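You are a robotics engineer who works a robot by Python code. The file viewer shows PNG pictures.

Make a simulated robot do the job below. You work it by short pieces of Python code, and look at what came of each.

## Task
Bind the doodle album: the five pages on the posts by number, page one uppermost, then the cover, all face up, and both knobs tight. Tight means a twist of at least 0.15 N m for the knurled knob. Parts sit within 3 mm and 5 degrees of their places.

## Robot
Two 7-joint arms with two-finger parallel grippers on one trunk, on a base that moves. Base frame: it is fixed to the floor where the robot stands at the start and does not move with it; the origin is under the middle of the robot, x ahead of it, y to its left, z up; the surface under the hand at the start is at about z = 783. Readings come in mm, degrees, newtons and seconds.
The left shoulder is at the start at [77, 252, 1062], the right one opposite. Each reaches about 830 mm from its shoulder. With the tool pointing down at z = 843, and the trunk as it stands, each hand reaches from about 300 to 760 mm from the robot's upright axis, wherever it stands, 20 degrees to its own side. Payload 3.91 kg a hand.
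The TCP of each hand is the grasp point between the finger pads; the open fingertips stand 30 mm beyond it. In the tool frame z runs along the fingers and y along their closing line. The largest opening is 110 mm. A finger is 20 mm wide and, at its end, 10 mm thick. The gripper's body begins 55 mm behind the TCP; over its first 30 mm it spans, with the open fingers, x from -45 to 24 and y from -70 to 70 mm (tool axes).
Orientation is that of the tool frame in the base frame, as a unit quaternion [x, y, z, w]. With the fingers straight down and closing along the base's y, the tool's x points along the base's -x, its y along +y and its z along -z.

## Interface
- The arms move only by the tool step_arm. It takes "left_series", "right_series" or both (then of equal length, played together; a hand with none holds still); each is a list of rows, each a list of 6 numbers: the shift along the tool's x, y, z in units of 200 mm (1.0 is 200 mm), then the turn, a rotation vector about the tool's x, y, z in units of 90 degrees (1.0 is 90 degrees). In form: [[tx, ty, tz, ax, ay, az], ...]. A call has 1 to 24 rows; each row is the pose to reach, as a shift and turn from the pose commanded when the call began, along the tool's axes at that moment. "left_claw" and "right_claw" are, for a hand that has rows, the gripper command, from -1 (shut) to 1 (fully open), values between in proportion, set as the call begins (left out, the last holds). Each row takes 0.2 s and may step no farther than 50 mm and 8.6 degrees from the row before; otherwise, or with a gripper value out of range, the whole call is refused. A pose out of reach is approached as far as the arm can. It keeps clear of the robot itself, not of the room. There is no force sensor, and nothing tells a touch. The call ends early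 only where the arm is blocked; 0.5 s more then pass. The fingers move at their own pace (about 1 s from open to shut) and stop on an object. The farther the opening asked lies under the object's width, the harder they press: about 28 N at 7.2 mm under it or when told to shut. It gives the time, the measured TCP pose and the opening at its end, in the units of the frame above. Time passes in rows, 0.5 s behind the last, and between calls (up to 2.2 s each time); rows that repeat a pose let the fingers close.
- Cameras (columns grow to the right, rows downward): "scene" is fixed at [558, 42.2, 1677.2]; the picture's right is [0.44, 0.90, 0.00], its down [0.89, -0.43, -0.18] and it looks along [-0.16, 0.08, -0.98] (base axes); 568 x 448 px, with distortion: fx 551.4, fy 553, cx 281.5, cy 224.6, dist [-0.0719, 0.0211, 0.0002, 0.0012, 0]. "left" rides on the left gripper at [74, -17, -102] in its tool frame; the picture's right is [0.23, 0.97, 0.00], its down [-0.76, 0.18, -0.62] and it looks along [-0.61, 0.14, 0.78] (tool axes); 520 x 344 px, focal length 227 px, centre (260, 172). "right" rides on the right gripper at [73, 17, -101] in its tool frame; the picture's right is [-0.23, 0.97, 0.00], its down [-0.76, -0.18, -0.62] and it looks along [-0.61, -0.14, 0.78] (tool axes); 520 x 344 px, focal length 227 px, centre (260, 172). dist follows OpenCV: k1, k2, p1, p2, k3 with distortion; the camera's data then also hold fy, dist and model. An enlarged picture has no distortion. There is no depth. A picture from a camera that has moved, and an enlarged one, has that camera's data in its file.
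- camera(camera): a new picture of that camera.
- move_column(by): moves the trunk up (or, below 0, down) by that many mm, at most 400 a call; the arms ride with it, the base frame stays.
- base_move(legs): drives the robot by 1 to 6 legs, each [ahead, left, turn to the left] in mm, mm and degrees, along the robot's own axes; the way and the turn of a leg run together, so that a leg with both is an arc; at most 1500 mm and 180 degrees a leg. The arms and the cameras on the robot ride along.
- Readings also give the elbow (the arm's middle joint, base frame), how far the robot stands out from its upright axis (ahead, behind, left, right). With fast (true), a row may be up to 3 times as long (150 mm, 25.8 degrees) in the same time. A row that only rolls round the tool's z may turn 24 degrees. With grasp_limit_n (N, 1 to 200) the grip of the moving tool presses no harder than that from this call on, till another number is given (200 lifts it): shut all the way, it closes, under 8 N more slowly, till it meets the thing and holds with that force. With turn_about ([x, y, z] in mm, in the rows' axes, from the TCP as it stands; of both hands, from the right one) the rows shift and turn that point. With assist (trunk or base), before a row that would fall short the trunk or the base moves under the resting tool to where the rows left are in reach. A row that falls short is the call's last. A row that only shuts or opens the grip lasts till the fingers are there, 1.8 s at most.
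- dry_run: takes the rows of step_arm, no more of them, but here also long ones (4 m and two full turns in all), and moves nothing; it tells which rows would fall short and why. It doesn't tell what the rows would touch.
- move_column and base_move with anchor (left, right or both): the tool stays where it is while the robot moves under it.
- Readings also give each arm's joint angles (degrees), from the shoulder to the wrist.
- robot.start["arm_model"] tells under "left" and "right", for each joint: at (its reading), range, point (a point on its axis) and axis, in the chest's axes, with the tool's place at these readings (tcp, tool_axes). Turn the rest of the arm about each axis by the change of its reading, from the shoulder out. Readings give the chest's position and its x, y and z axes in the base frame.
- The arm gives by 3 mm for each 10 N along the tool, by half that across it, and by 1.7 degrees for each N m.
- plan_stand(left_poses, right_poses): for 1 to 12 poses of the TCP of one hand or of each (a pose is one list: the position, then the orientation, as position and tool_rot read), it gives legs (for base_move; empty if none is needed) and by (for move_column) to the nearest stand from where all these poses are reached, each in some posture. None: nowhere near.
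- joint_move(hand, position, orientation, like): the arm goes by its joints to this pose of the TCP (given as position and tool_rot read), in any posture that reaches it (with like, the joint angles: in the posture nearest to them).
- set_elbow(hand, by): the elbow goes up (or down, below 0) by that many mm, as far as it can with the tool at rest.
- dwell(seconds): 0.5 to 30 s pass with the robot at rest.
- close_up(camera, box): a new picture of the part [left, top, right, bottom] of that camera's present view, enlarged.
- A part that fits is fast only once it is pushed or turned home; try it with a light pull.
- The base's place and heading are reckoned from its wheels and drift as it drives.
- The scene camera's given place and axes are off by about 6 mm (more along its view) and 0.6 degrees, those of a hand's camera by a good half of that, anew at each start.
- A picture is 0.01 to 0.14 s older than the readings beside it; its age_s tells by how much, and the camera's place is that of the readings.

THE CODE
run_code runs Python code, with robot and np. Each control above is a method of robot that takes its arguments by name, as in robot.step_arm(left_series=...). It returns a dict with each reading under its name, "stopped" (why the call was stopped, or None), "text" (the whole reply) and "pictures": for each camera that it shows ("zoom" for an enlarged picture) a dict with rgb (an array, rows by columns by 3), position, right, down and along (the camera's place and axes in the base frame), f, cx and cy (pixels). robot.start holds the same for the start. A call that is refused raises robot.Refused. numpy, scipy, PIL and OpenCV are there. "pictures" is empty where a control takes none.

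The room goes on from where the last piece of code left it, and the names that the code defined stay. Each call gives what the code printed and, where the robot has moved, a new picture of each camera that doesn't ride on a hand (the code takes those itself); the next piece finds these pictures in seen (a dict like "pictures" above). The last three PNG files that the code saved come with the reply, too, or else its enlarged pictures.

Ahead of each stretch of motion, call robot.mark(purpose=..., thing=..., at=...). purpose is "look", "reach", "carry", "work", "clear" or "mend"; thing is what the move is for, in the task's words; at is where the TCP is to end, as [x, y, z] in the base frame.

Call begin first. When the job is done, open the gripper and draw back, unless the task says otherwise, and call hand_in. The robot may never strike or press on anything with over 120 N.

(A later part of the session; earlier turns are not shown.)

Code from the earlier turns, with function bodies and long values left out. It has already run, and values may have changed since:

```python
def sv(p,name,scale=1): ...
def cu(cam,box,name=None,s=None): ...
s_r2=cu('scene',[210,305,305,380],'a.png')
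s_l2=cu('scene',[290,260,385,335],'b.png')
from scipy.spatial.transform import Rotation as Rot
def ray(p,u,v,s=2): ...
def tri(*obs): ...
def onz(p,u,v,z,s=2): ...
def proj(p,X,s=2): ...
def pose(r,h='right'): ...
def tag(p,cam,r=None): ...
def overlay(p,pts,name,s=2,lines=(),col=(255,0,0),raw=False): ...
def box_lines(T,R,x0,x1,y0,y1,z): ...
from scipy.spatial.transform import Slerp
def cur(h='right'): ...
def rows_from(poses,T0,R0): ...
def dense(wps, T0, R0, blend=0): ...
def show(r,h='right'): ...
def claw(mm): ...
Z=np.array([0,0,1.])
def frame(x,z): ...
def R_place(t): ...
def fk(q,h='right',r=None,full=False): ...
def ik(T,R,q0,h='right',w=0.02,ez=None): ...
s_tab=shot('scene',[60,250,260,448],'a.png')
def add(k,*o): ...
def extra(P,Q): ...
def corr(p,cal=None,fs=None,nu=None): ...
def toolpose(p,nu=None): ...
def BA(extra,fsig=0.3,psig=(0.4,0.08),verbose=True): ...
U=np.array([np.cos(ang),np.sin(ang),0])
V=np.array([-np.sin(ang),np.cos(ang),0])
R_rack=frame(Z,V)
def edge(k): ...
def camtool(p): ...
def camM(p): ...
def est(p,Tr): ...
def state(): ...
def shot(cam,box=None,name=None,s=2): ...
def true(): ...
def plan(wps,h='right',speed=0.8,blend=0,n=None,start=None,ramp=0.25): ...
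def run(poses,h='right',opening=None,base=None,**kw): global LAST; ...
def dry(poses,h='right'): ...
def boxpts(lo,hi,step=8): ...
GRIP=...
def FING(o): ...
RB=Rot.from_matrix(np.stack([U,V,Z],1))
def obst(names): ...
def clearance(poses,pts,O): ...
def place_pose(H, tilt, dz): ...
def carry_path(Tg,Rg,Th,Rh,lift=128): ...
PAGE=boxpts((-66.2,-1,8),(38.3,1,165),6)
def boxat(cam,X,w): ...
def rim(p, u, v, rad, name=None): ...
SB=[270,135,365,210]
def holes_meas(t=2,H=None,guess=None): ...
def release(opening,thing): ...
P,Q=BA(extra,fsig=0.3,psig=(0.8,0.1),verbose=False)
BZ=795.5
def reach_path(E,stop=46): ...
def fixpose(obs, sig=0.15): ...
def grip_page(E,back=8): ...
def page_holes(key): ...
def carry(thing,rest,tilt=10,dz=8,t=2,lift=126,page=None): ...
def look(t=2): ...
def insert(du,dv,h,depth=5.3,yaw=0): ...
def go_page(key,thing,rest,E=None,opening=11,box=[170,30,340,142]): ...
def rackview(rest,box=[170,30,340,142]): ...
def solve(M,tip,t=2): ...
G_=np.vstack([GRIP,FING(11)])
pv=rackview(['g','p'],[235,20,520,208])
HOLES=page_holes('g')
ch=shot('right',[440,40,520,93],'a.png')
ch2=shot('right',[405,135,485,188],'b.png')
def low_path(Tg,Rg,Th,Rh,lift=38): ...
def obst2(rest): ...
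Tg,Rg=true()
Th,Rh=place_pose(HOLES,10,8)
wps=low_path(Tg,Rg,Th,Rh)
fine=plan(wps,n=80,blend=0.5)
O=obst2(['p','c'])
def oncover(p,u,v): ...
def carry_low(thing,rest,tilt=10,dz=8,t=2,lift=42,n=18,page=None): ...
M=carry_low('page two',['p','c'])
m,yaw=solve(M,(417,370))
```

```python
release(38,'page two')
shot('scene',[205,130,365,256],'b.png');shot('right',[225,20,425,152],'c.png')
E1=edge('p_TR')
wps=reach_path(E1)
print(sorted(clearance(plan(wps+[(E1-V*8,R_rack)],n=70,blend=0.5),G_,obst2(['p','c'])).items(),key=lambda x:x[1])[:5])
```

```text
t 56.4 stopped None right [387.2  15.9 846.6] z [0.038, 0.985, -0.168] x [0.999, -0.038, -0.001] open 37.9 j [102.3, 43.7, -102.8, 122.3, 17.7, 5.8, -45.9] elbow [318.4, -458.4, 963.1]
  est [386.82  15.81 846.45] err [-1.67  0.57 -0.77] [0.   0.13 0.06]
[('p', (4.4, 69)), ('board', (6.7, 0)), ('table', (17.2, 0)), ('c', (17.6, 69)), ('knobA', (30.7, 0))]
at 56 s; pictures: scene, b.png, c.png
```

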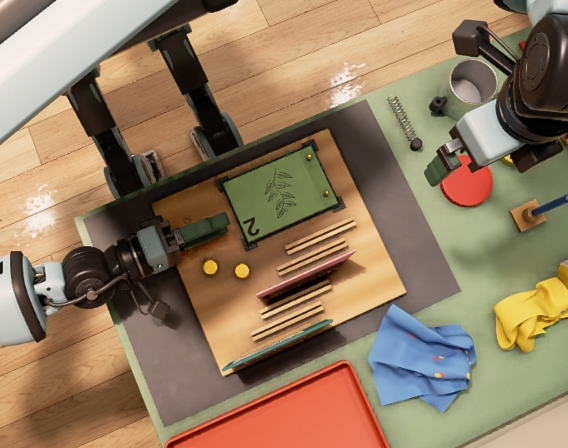

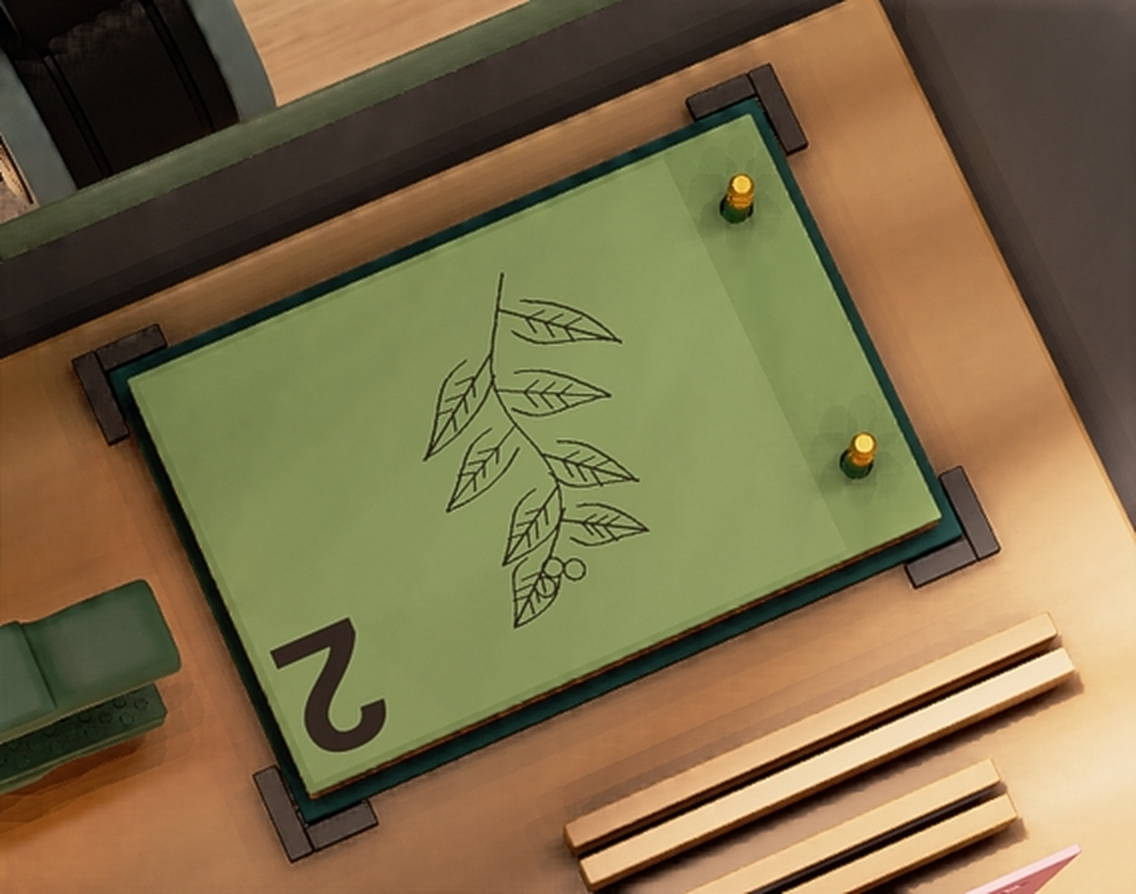

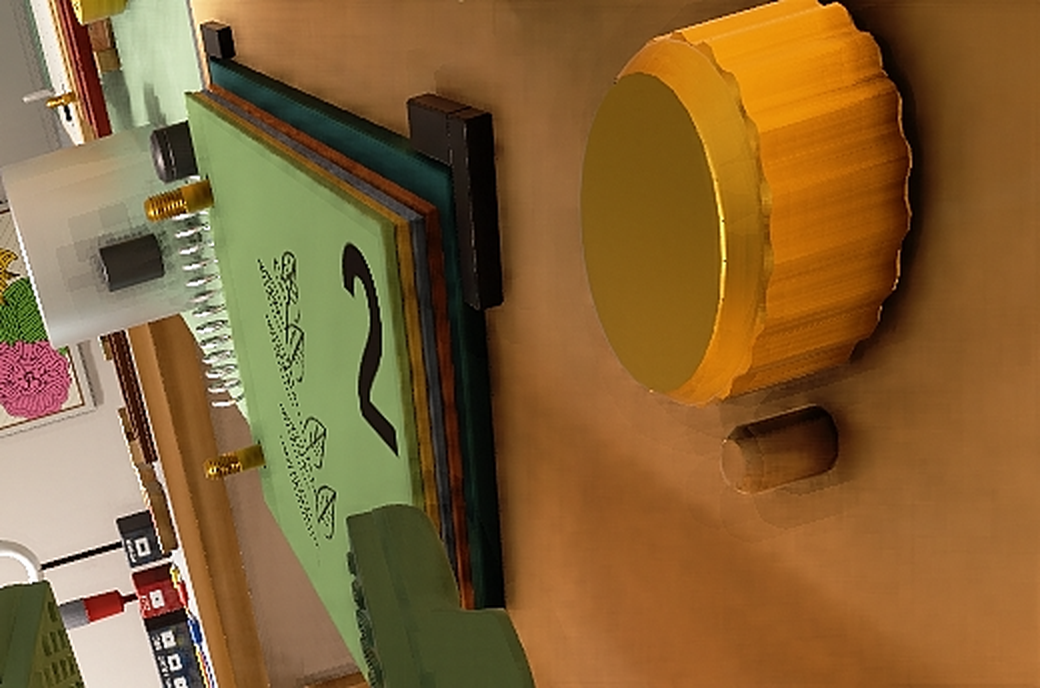

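```python
pv=go_page('p','page one',['p','c'],E=E1,box=[215,10,430,152])
```

```text
{'p': (15.6, 59), 'c': (27.9, 59), 'knobA': (30.7, 0), 'knobB': (49.7, 59), 'peg': (33.3, 0), 'peg2': (36.0, 0), 'board': (6.8, 0), 'table': (17.3, 0)}
t 60.2 stopped None right [509.8  -8.2 863.7] z [0.041, 0.999, -0.003] x [0.001, 0.003, 1.0] open 10.9 j [89.9, 38.6, -80.1, 95.8, -12.7, 31.8, -105.5] elbow [315.8, -436.2, 918.4]
  est [510.96  -8.53 863.32] err [1.3  0.14 0.82] [-0.01  0.1  -0.16]
p_TR [176.51 327.5 ]
p_TL [196.53 142.13]
c_TRf [1222.58  271.18]
c_TLf [570.24  40.79]
at 60 s; pictures: scene, a.png
```

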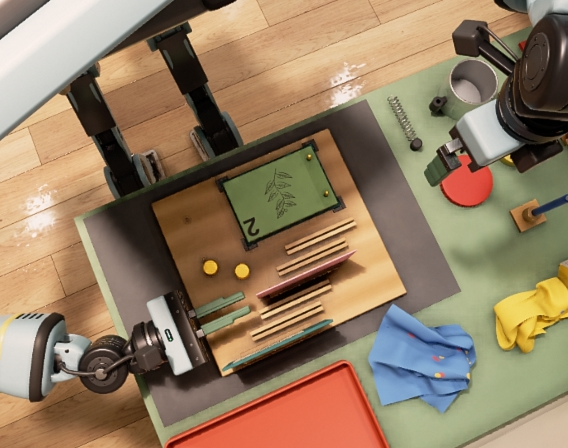

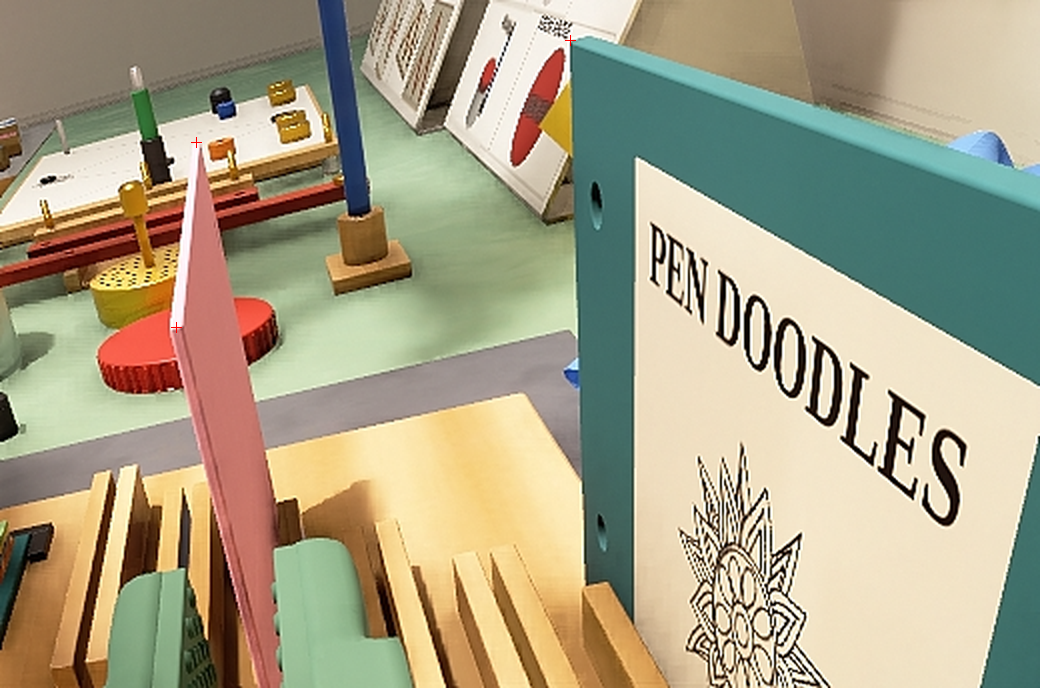

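```python
fixpose([(pv,178,328,P['p_TR']),(pv,198,144,P['p_TL']),(pv,572,42,P['c_TLf'])])
grip_page(E1)
pv=rackview(['p','c'],[215,10,430,152])
```

```text
fix [-0.21  0.2   0.06  0.09  0.01  0.02] res [ 0.04  0.05 -0.01 -0.09 -0.03  0.03] true [510.75  -8.33 863.38]
t 61.4 stopped None right [510.7  29.5 861.8] z [0.038, 0.999, -0.0] x [0.002, -0.0, 1.0] open 10.9 j [91.3, 33.7, -82.0, 94.5, -12.0, 27.8, -106.0] elbow [332.1, -413.9, 915.8]
  est [511.45  29.47 862.1 ] err [ 0.28  0.17 -0.4 ] [-0.01  0.09 -0.16]
t 62.0 stopped None right [511.2  29.3 861.8] z [0.04, 0.999, -0.0] x [0.0, 0.0, 1.0] open 0.9 j [91.3, 33.7, -82.0, 94.5, -12.0, 27.8, -106.0] elbow [332.1, -413.9, 915.8]
  est [511.44  29.43 862.03] err [-0.01 -0.03 -0.06] [-0.02 -0.1  -0.08]
p_TR [172.33 415.62]
p_TL [196.03 162.23]
c_TRf [2044.16  502.61]
c_TLf [638.51  52.24]
at 62 s; pictures: scene, a.png
```

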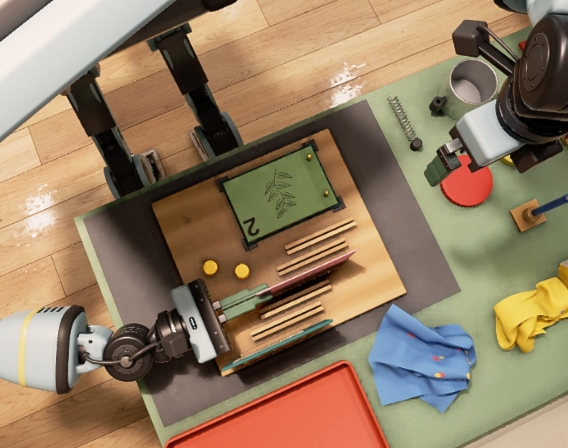

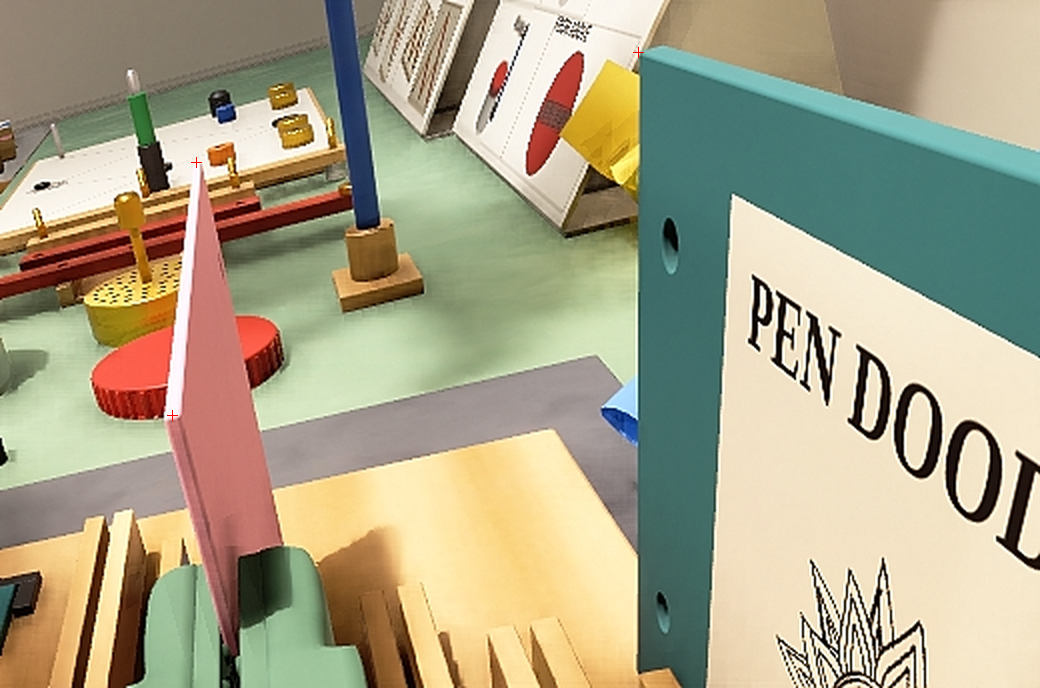

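```python
fixpose([(pv,640,54,P['c_TLf']),(pv,174,419,P['p_TR'])])
HOLES=page_holes('p')+np.array([-0.4,0,-0.6]);print(HOLES)
M=carry_low('page one',['c'],lift=45,n=19)
```

```text
fix [-0.12  0.3   0.27 -0.01  0.01  0.  ] res [-0.    0.01 -0.   -0.03] true [511.32  29.73 862.3 ]
corner in tool [ 37.55  -0.61 164.4 ]
[[-48.31   0.   151.5 ]
 [ 17.89   0.   151.46]]
[('peg', (12.4, 79)), ('knobA', (13.7, 79)), ('peg2', (15.9, 79)), ('board', (17.0, 79))]
[('postN', (6.8, 65)), ('postF', (6.8, 65)), ('railp0', (27.3, 0)), ('railg1', (27.6, 11)), ('railg0', (27.6, 12))]
t 66.3 stopped None right [386.   58.1 855.6] z [0.03, 0.984, -0.173] x [1.0, -0.029, 0.004] open 0.9 j [101.9, 36.6, -100.5, 120.3, 21.5, 0.8, -47.7] elbow [343.9, -425.0, 956.2]
  est [386.71  58.13 855.88] err [-1.31 -1.44 -0.93] [-0.07 -0.1   0.38]
postN pred [458.89 221.74] rim [471.93 223.58] 26.1 0.41 mid rel [-1.32 -0.3   6.53]
postF pred [669.38 660.05] rim [683.42 660.65] 26.6 0.39 mid rel [-1.42  0.32  6.62]
tip pred [401.59 346.09]
at 66 s; pictures: scene, a.png, b.png
```

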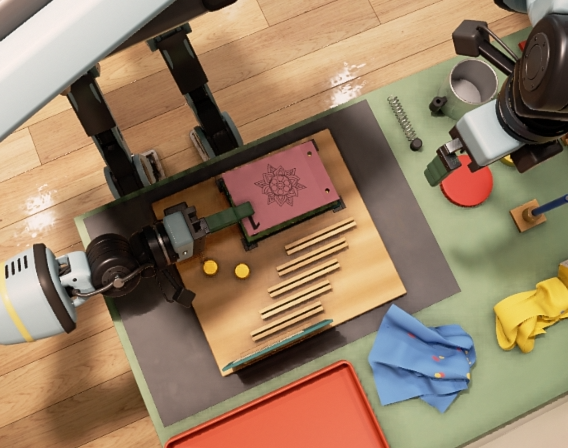

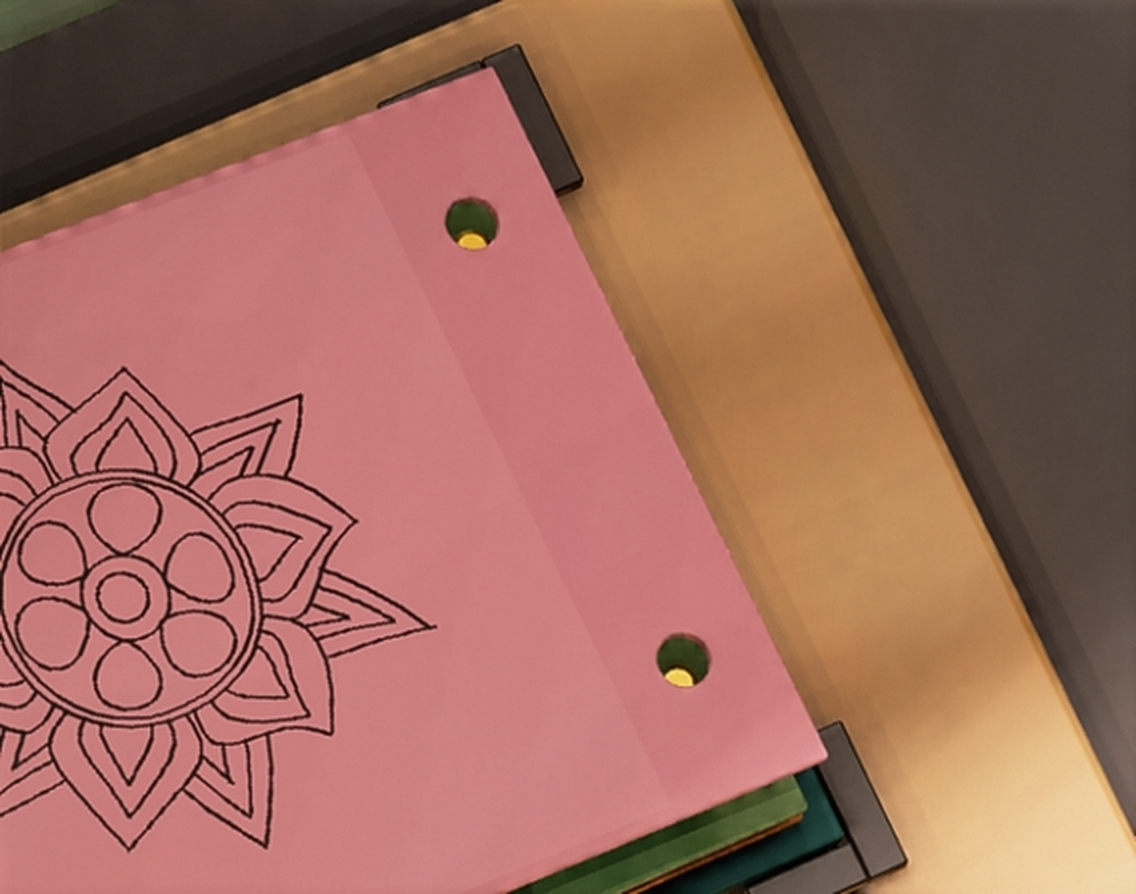

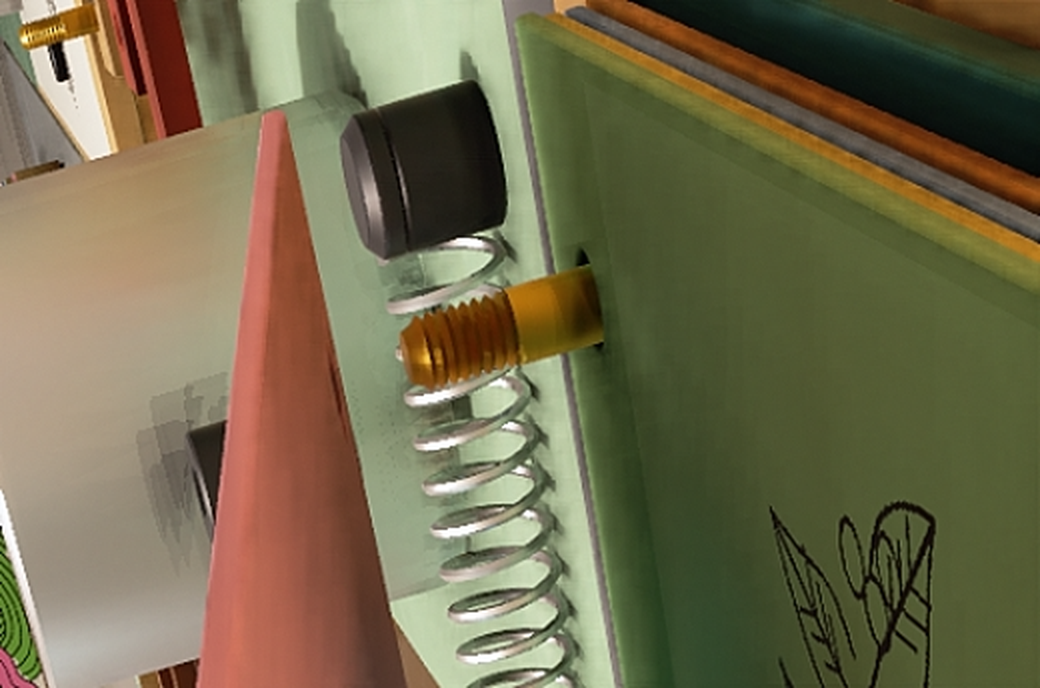

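```python
m,yaw=solve(M,(403,354))
insert(m[0]*0.85,m[1],m[2],yaw=yaw*0.75,depth=5.0)
```

```text
fix [ 0.56  0.08 -0.03 -0.   -0.   -0.01] res [-0.   -0.01] true [387.27  58.22 855.85]
[[-1.33 -0.3   6.52]
 [-1.42  0.32  6.61]] [-1.37  0.01  6.56] -0.5380908950646288
t 67.5 stopped None right [386.   58.1 843.6] z [0.038, 0.984, -0.173] x [0.999, -0.038, 0.002] open 0.9 j [99.7, 36.5, -100.1, 119.4, 20.5, 0.9, -48.5] elbow [338.0, -425.6, 946.5]
  est [386.89  58.35 843.98] err [-0.49  0.26 -0.31] [ 0.01 -0.06  0.07]
at 68 s; pictures: scene, a.png, b.png
```

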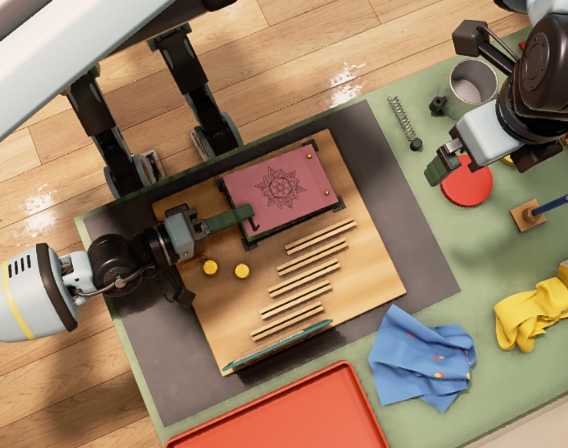

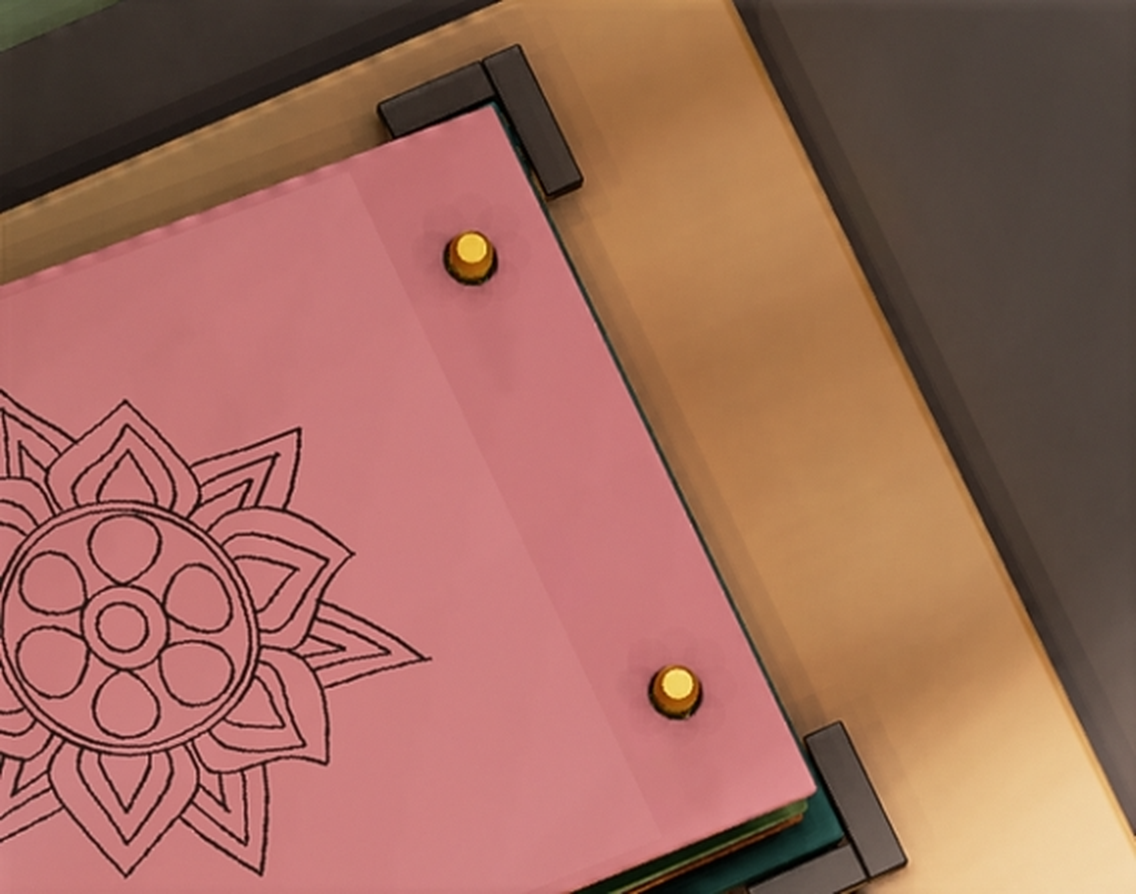

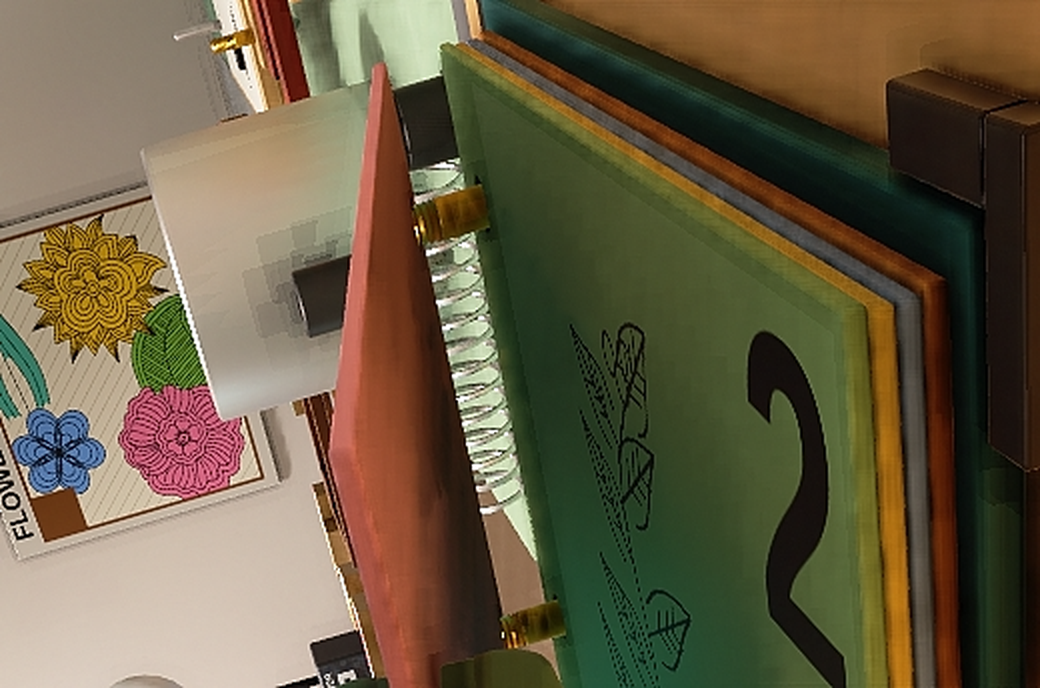

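```python
release(35,'page one')
shot('scene',[205,130,365,256],'b.png');shot('right',[225,20,425,152],'c.png')
zc=P['c_TRf'][2]
for uv in((146,763),(159,792)):print(RB.inv().apply(onz(corr(s_r2),*uv,zc)-P['c_TRf']))
for uv in((505,701),(520,731)):print(RB.inv().apply(onz(corr(s_l2),*uv,zc)-P['c_TRf']))
s_tab['cam']='scene'
for uv in((620,840),(1130,603)):print(onz(corr(s_tab),*uv,812))
EC=P['c_TRf']+U*2.0;EC[2]=865.5
wps=reach_path(EC)
print(EC,sorted(clearance(plan(wps+[(EC-V*6,R_rack)],n=70,blend=0.5),np.vstack([GRIP,FING(16)]),obst2(['c'])).items(),key=lambda x:x[1])[:5])
dry(plan(wps+[(EC-V*6,R_rack)],n=20,blend=0.5,ramp=0.15))
```

```text
t 70.0 stopped None right [385.5  15.7 847.4] z [0.038, 0.984, -0.173] x [0.999, -0.038, 0.005] open 34.9 j [102.7, 43.7, -103.3, 122.5, 19.7, 5.6, -47.8] elbow [319.4, -462.0, 971.2]
  est [386.2   15.99 847.33] err [ 0.98 -0.39  0.35] [ 0.    0.03 -0.09]
[ 0.2  -0.09  0.  ]
[3.76 0.02 0.  ]
[  0.05 164.81   0.  ]
[  3.85 164.96   0.  ]
[ 642.8  -172.64  812.  ]
[649.95  15.36 812.  ]
[583.64 -47.78 865.5 ] [('c', (5.5, 64)), ('board', (7.9, 0)), ('table', (18.4, 0)), ('knobA', (31.1, 0)), ('peg', (32.3, 0))]
every row is in reach
at 70 s; pictures: scene, b.png, c.png
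```

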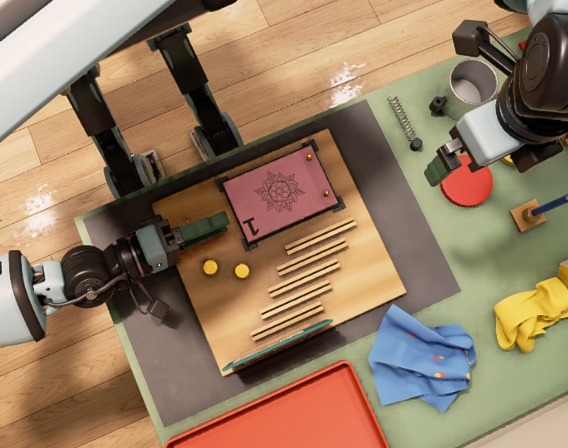

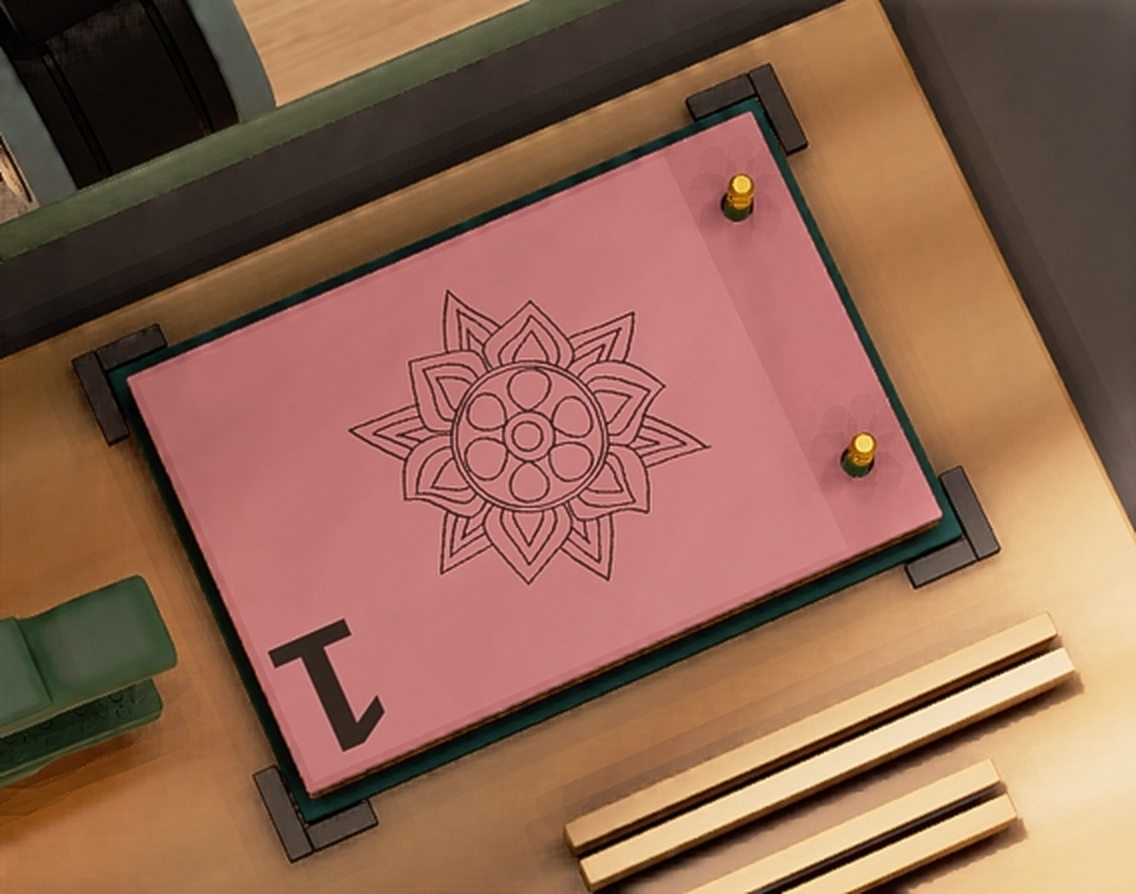

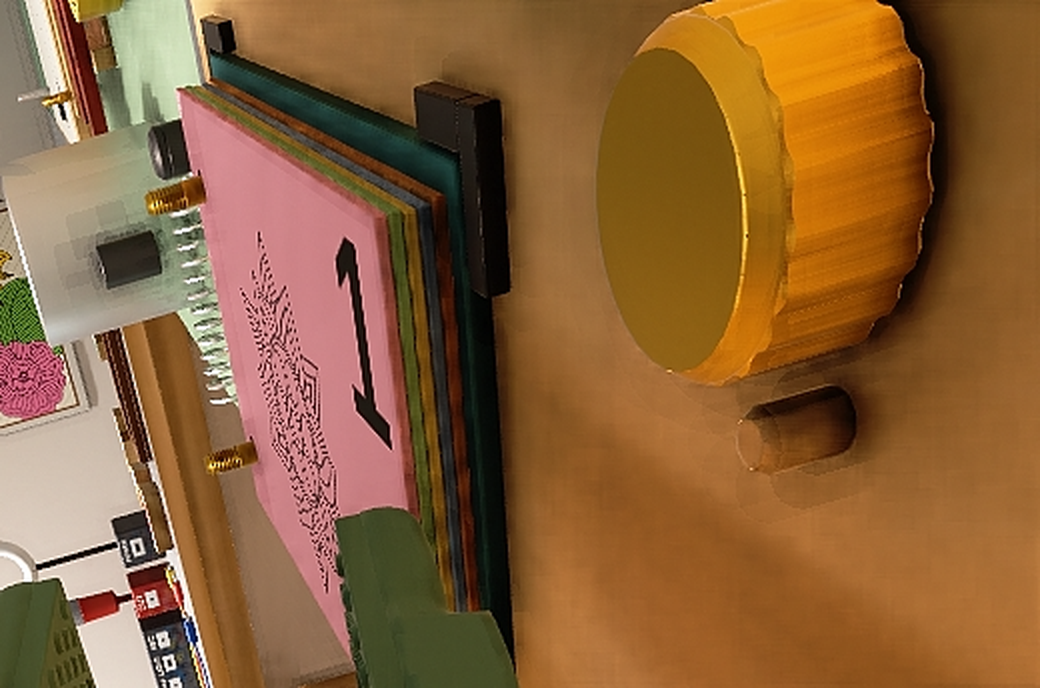

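```python
pv=go_page('c','cover',['c'],E=EC,opening=16,box=[170,10,355,132])
```

```text
{'c': (16.0, 59), 'knobA': (31.2, 0), 'knobB': (55.4, 0), 'peg': (32.3, 0), 'peg2': (35.9, 0), 'board': (7.9, 0), 'table': (18.4, 0)}
t 73.8 stopped None right [581.3 -93.6 865. ] z [0.041, 0.999, 0.003] x [0.003, -0.003, 1.0] open 16.3 j [98.9, 40.7, -87.2, 78.3, -1.5, 50.3, -110.6] elbow [328.8, -447.2, 956.9]
  est [581.95 -93.59 865.05] err [ 0.14  0.15 -0.45] [ 0.05  0.11 -0.27]
c_TRf [430.62 308.48]
c_TLf [467.27 119.66]
at 74 s; pictures: scene, a.png
```

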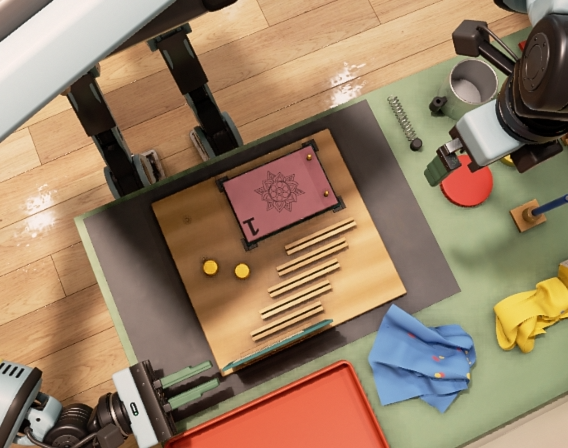

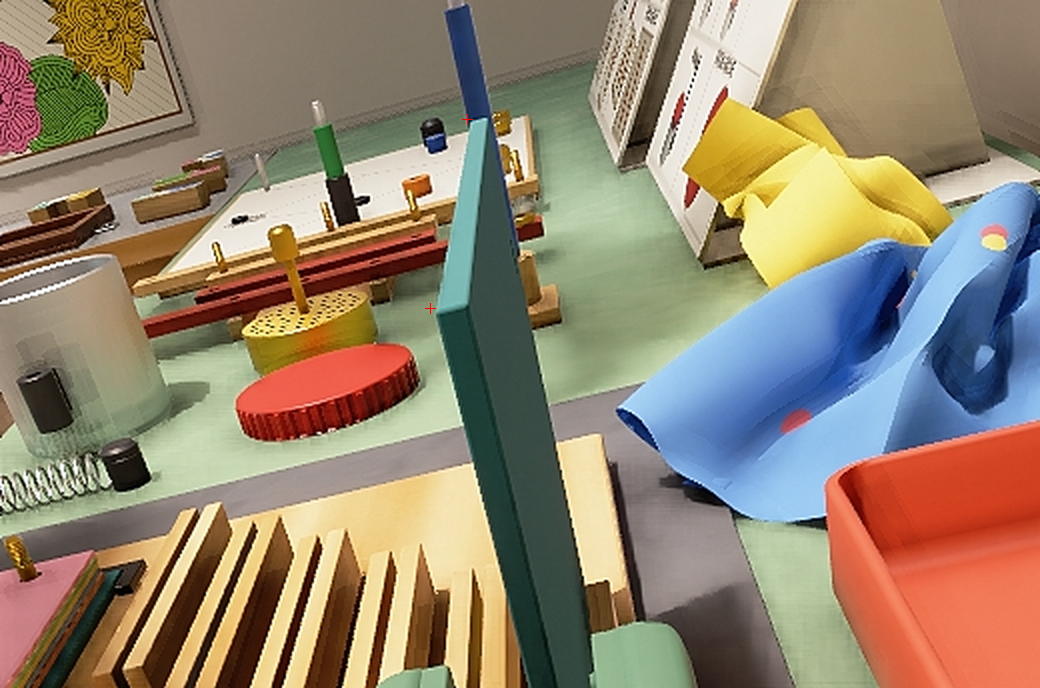

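```python
fixpose([(pv,438,313,P['c_TRf']),(pv,472,123,P['c_TLf'])])
grip_page(EC,back=6.5)
pv=rackview(['c'],[170,10,355,132])
```

```text
fix [-0.67  0.    0.65  0.04 -0.01  0.04] res [ 0.02  0.02 -0.04 -0.02] true [581.28 -93.59 865.7 ]
t 75.1 stopped None right [583.  -53.1 866.2] z [0.033, 0.999, -0.001] x [-0.003, 0.001, 1.0] open 16.3 j [98.9, 36.2, -86.7, 77.6, -2.7, 46.9, -109.9] elbow [336.8, -424.0, 948.9]
  est [583.52 -53.84 866.13] err [0.14 0.44 0.63] [-0.07 -0.2   0.25]
t 75.6 stopped None right [583.1 -53.1 866.1] z [0.036, 0.999, -0.0] x [0.0, 0.0, 1.0] open 2.9 j [98.8, 36.2, -86.7, 77.6, -2.7, 46.8, -109.9] elbow [338.3, -426.0, 949.6]
  est [583.61 -53.84 866.03] err [ 0.1  -0.01 -0.1 ] [ 0.05  0.08 -0.11]
c_TRf [414.2  429.24]
c_TLf [469.97 149.99]
at 76 s; pictures: scene, a.png
```

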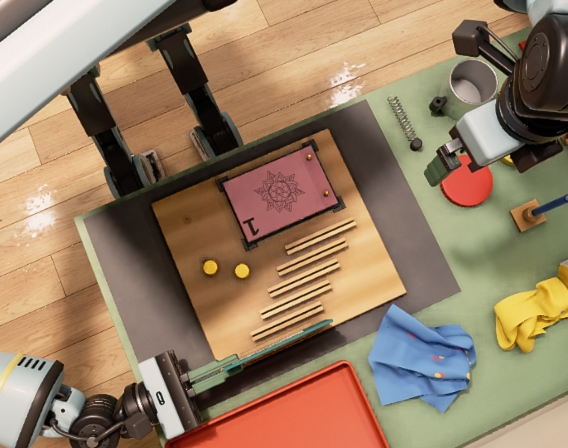

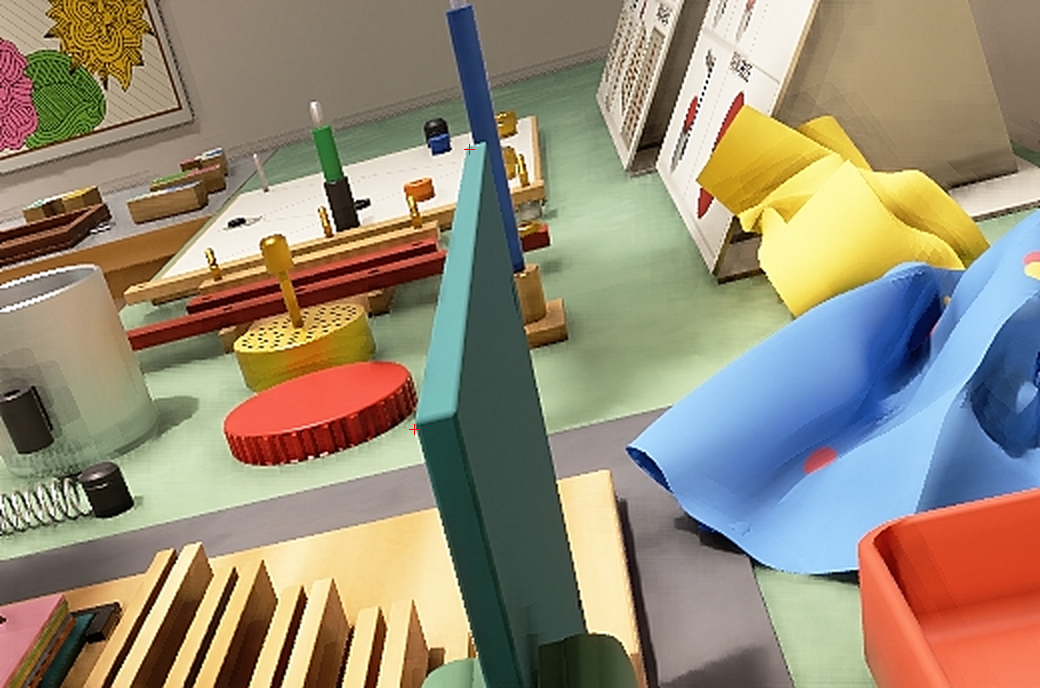

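```python
fixpose([(pv,417,422,P['c_TRf']),(pv,470,146,P['c_TLf'])])
T,R=true();HOLES=np.array([R.inv().apply(P['c_TRf']+V*148.2-Z*dz-T) for dz in(90.15,24.05)]);HOLES[:,1]=0;HOLES[:,0]-=0.6;print(HOLES)
def holes_meas(t=2,H=None,guess=None):
    s=shot('scene',SB,'a.png');T,R=true();H=HOLES if H is None else H;n=R.apply([0,1,0]);out=[]
    for i,k in enumerate(('postN','postF')):
        top=T+R.apply(H[i])-n*t/2;uv=proj(corr(s),top) if guess is None else guess[i]
        try:
            c,r_,e=rim(s,*uv,27);o,d=ray(corr(s),*c);X=o+d*((top-o)@n)/(d@n);out.append(c)
            print(k,'pred',uv,'rim',c,round(r_,1),round(e,2),'mid rel',RB.inv().apply(X+n*t/2-P[k]))
        except Exception as ex: print(k,'pred',uv,ex);out.append(uv)
    return s,out
COV=boxpts((-70.5,-2,6),(44.5,2,171),6)
M=carry_low('cover',[],tilt=9.5,dz=10.5,t=4,lift=48,n=20,page=COV)
```

```text
fix [-0.34 -0.14 -0.53 -0.02 -0.   -0.05] res [-0.07  0.    0.05  0.01] true [583.28 -53.98 865.5 ]
[[-46.24   0.   154.45]
 [ 19.86   0.   154.4 ]]
[('peg', (13.7, 79)), ('peg2', (15.1, 79)), ('knobA', (15.9, 79)), ('board', (18.2, 79))]
[('postN', (7.9, 65)), ('postF', (7.9, 65)), ('railp1', (28.4, 12)), ('railp0', (28.4, 13)), ('railo0', (28.6, 10))]
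t 80.0 stopped None right [385.9  56.4 858.4] z [0.034, 0.986, -0.165] x [0.999, -0.034, 0.006] open 2.9 j [101.1, 37.2, -99.9, 121.0, 25.5, 0.7, -52.2] elbow [336.8, -428.3, 957.7]
  est [386.01  56.45 858.7 ] err [ 0.11 -0.08  0.21] [-0.08 -0.11  0.27]
postN pred [477.61 217.69] rim [479.12 214.94] 26.7 0.31 mid rel [-0.78  0.02 10.35]
postF pred [688.24 658.01] rim [690.11 654.26] 27.2 0.27 mid rel [-0.97  0.43 10.46]
tip pred [445.17 324.29]
at 80 s; pictures: scene, a.png, b.png
```

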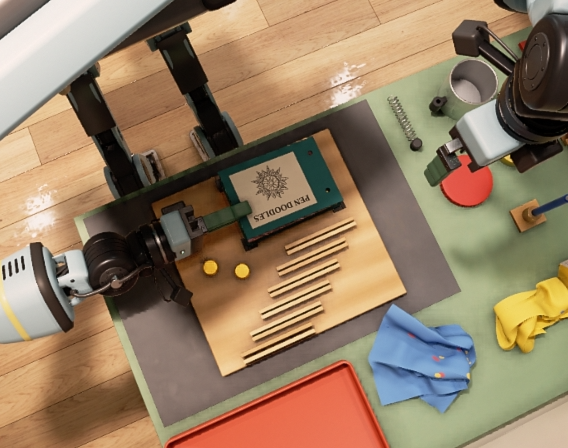

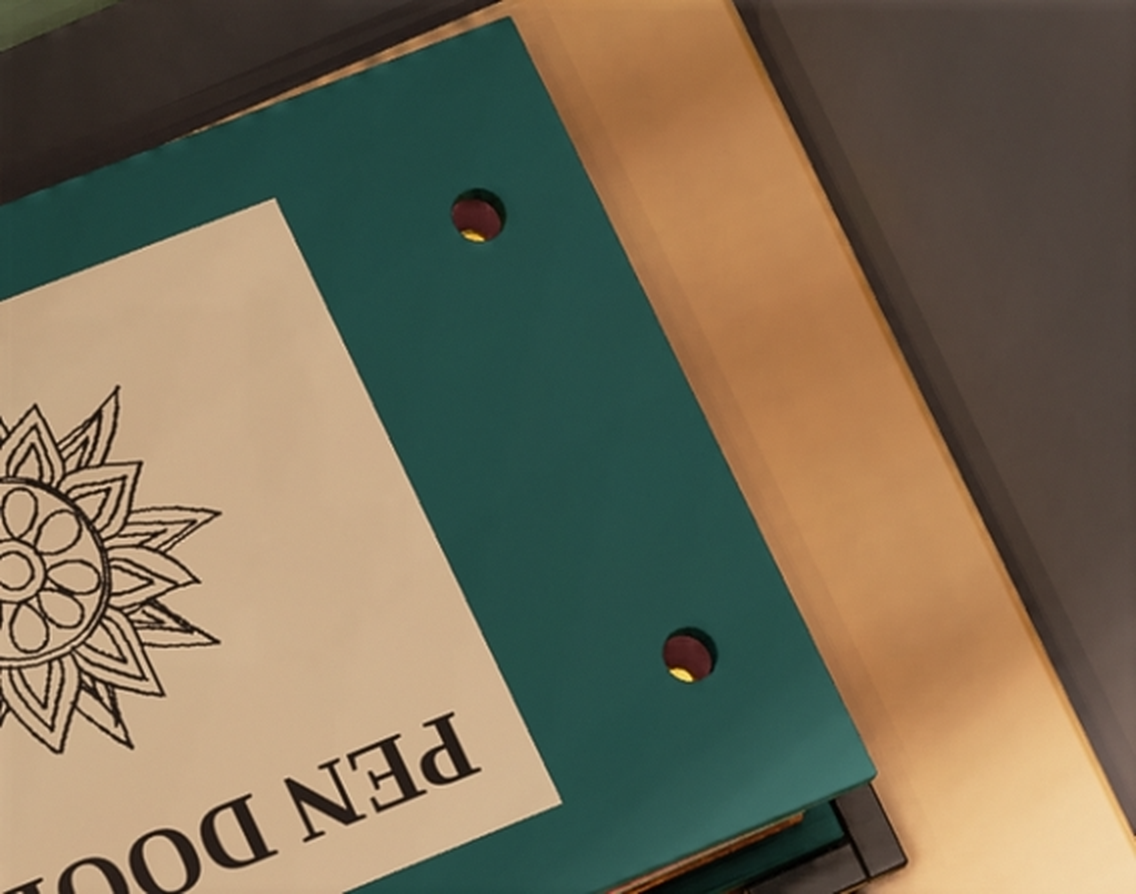

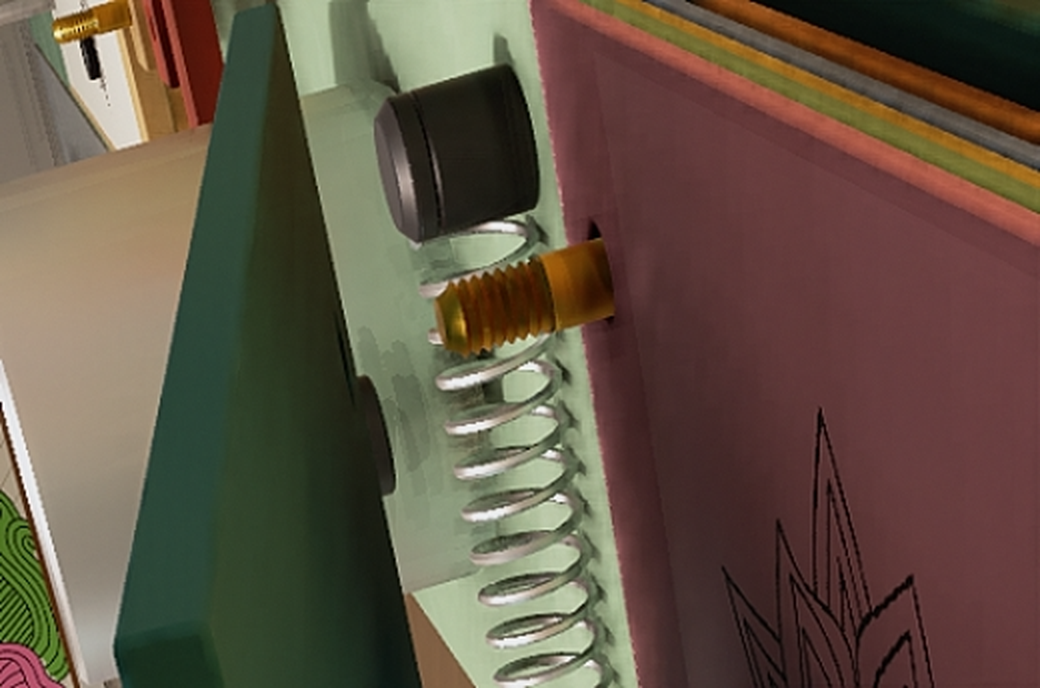

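```python
m,yaw=solve(M,(437,321),t=4)
Xc,e=tri((corr(M[0]),876,774),(corr(M[2]),236,11));T,R=true();print(R.inv().apply(Xc-T),e)
def measured_holes(M,t,ytop=None):
    s,c,v=M;T,R=true();n=R.apply([0,1,0]);H=[]
    for i in range(2):
        top=T+n*(-t/2 if ytop is None else ytop);o,d=ray(corr(s),*c[i]);H.append(R.inv().apply(o+d*((top-o)@n)/(d@n)+n*t/2-T))
    return np.array(H)
HOLES=measured_holes(M,4,R.inv().apply(Xc-T)[1]);print(HOLES)
Th,Rh=place_pose(HOLES,9.0,3.6);print(Th-T,(Rh*R.inv()).as_rotvec(degrees=True))
run(plan([(Th,Rh)],n=3))
M=look(4)
```

```text
fix [-0.36 -0.13 -0.55 -0.01  0.    0.01] res [0.01 0.  ] true [385.65  56.32 858.15]
[[-0.94  0.14  9.72]
 [-1.08  0.55  9.83]] [-1.01  0.35  9.77] -0.3528745074667553
[ 44.18  -1.96 171.36] [0.18 0.18]
[[-46.31   0.04 155.1 ]
 [ 19.75   0.04 155.14]]
[ 0.1  -0.7  -7.74] [ 0.6   0.08 -0.35]
t 81.0 stopped None right [384.7  55.3 850.5] z [0.042, 0.987, -0.155] x [0.999, -0.042, 0.0] open 2.9 j [98.8, 37.4, -99.0, 120.3, 24.7, 1.1, -53.0] elbow [331.9, -429.2, 946.1]
  est [384.99  55.24 850.21] err [-0.75 -0.38 -0.21] [-0.1  -0.   -0.11]
postN pred [474.3  234.95] rim [477.49 239.82] 26.5 0.4 mid rel [ 0.41 -0.25  3.11]
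postF pred [680.02 673.11] rim [682.92 678.41] 26.9 0.43 mid rel [ 0.29 -0.44  3.13]
tip pred [359.55 348.16]
at 81 s; pictures: scene, a.png, b.png
```

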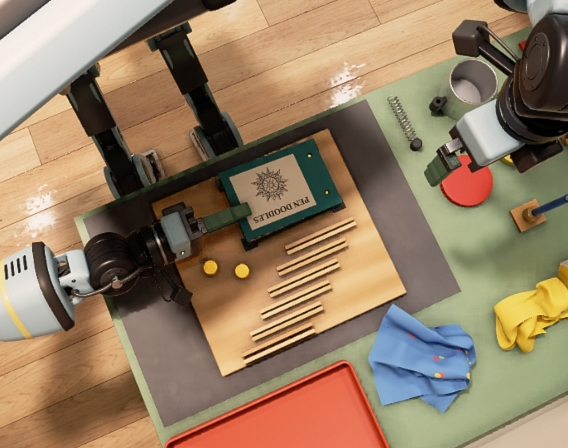

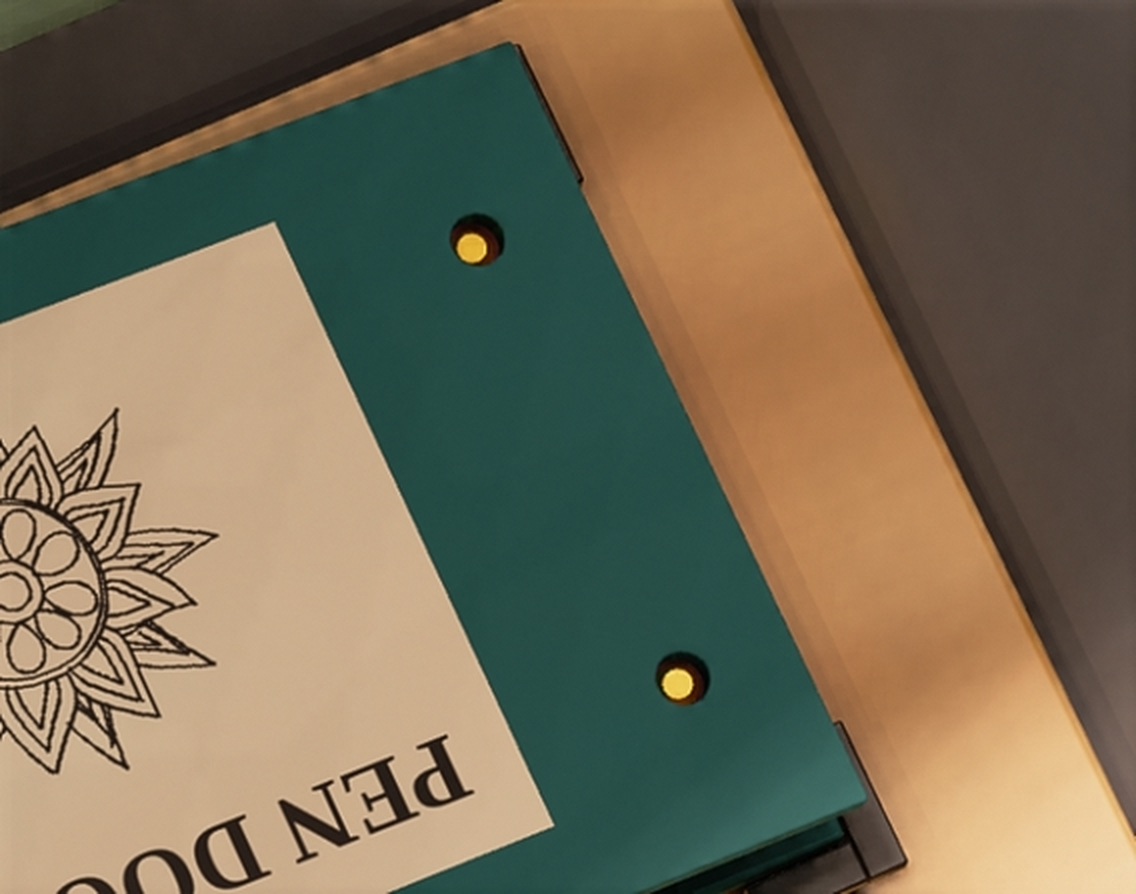

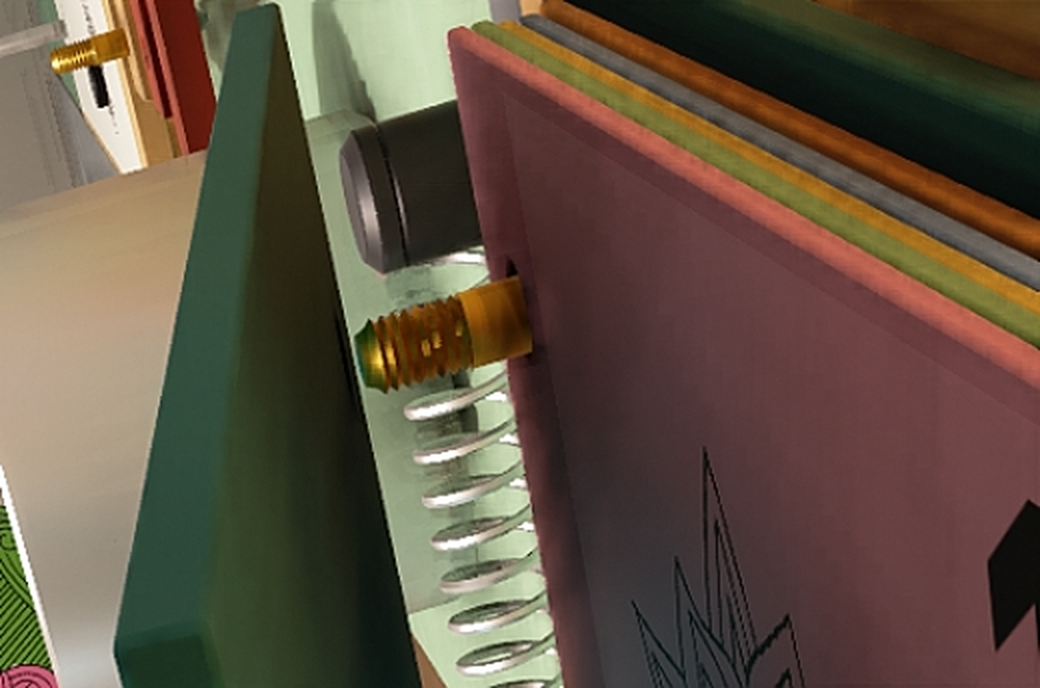

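```python
m,yaw=solve(M,(357,357),t=4)
T,R=true();T2=T-U*m[0]-V*m[1]
run([(T2-Z*0.6,R),(T2-Z*2.5,R),(T2-Z*4.8,R),(T2-Z*(m[2]+3.4),R)])
shot('scene',SB,'a.png');shot('right',[205,25,345,118],'b.png')
```

```text
fix [ 0.55  0.05 -0.34 -0.01 -0.   -0.01] res [ 0.   -0.01] true [385.55  55.28 849.87]
[[ 0.31 -0.18  2.75]
 [ 0.23 -0.37  2.77]] [ 0.27 -0.28  2.76] 0.16154900075874892
t 82.0 stopped None right [385.9  55.5 844.2] z [0.043, 0.987, -0.155] x [0.999, -0.044, -0.001] open 2.9 j [98.1, 37.3, -99.2, 119.6, 24.3, 1.6, -53.3] elbow [335.5, -432.4, 941.6]
  est [386.22  55.37 844.57] err [ 0.93 -0.2   0.86] [-0.07  0.1  -0.02]
at 82 s; pictures: scene, a.png, b.png
```

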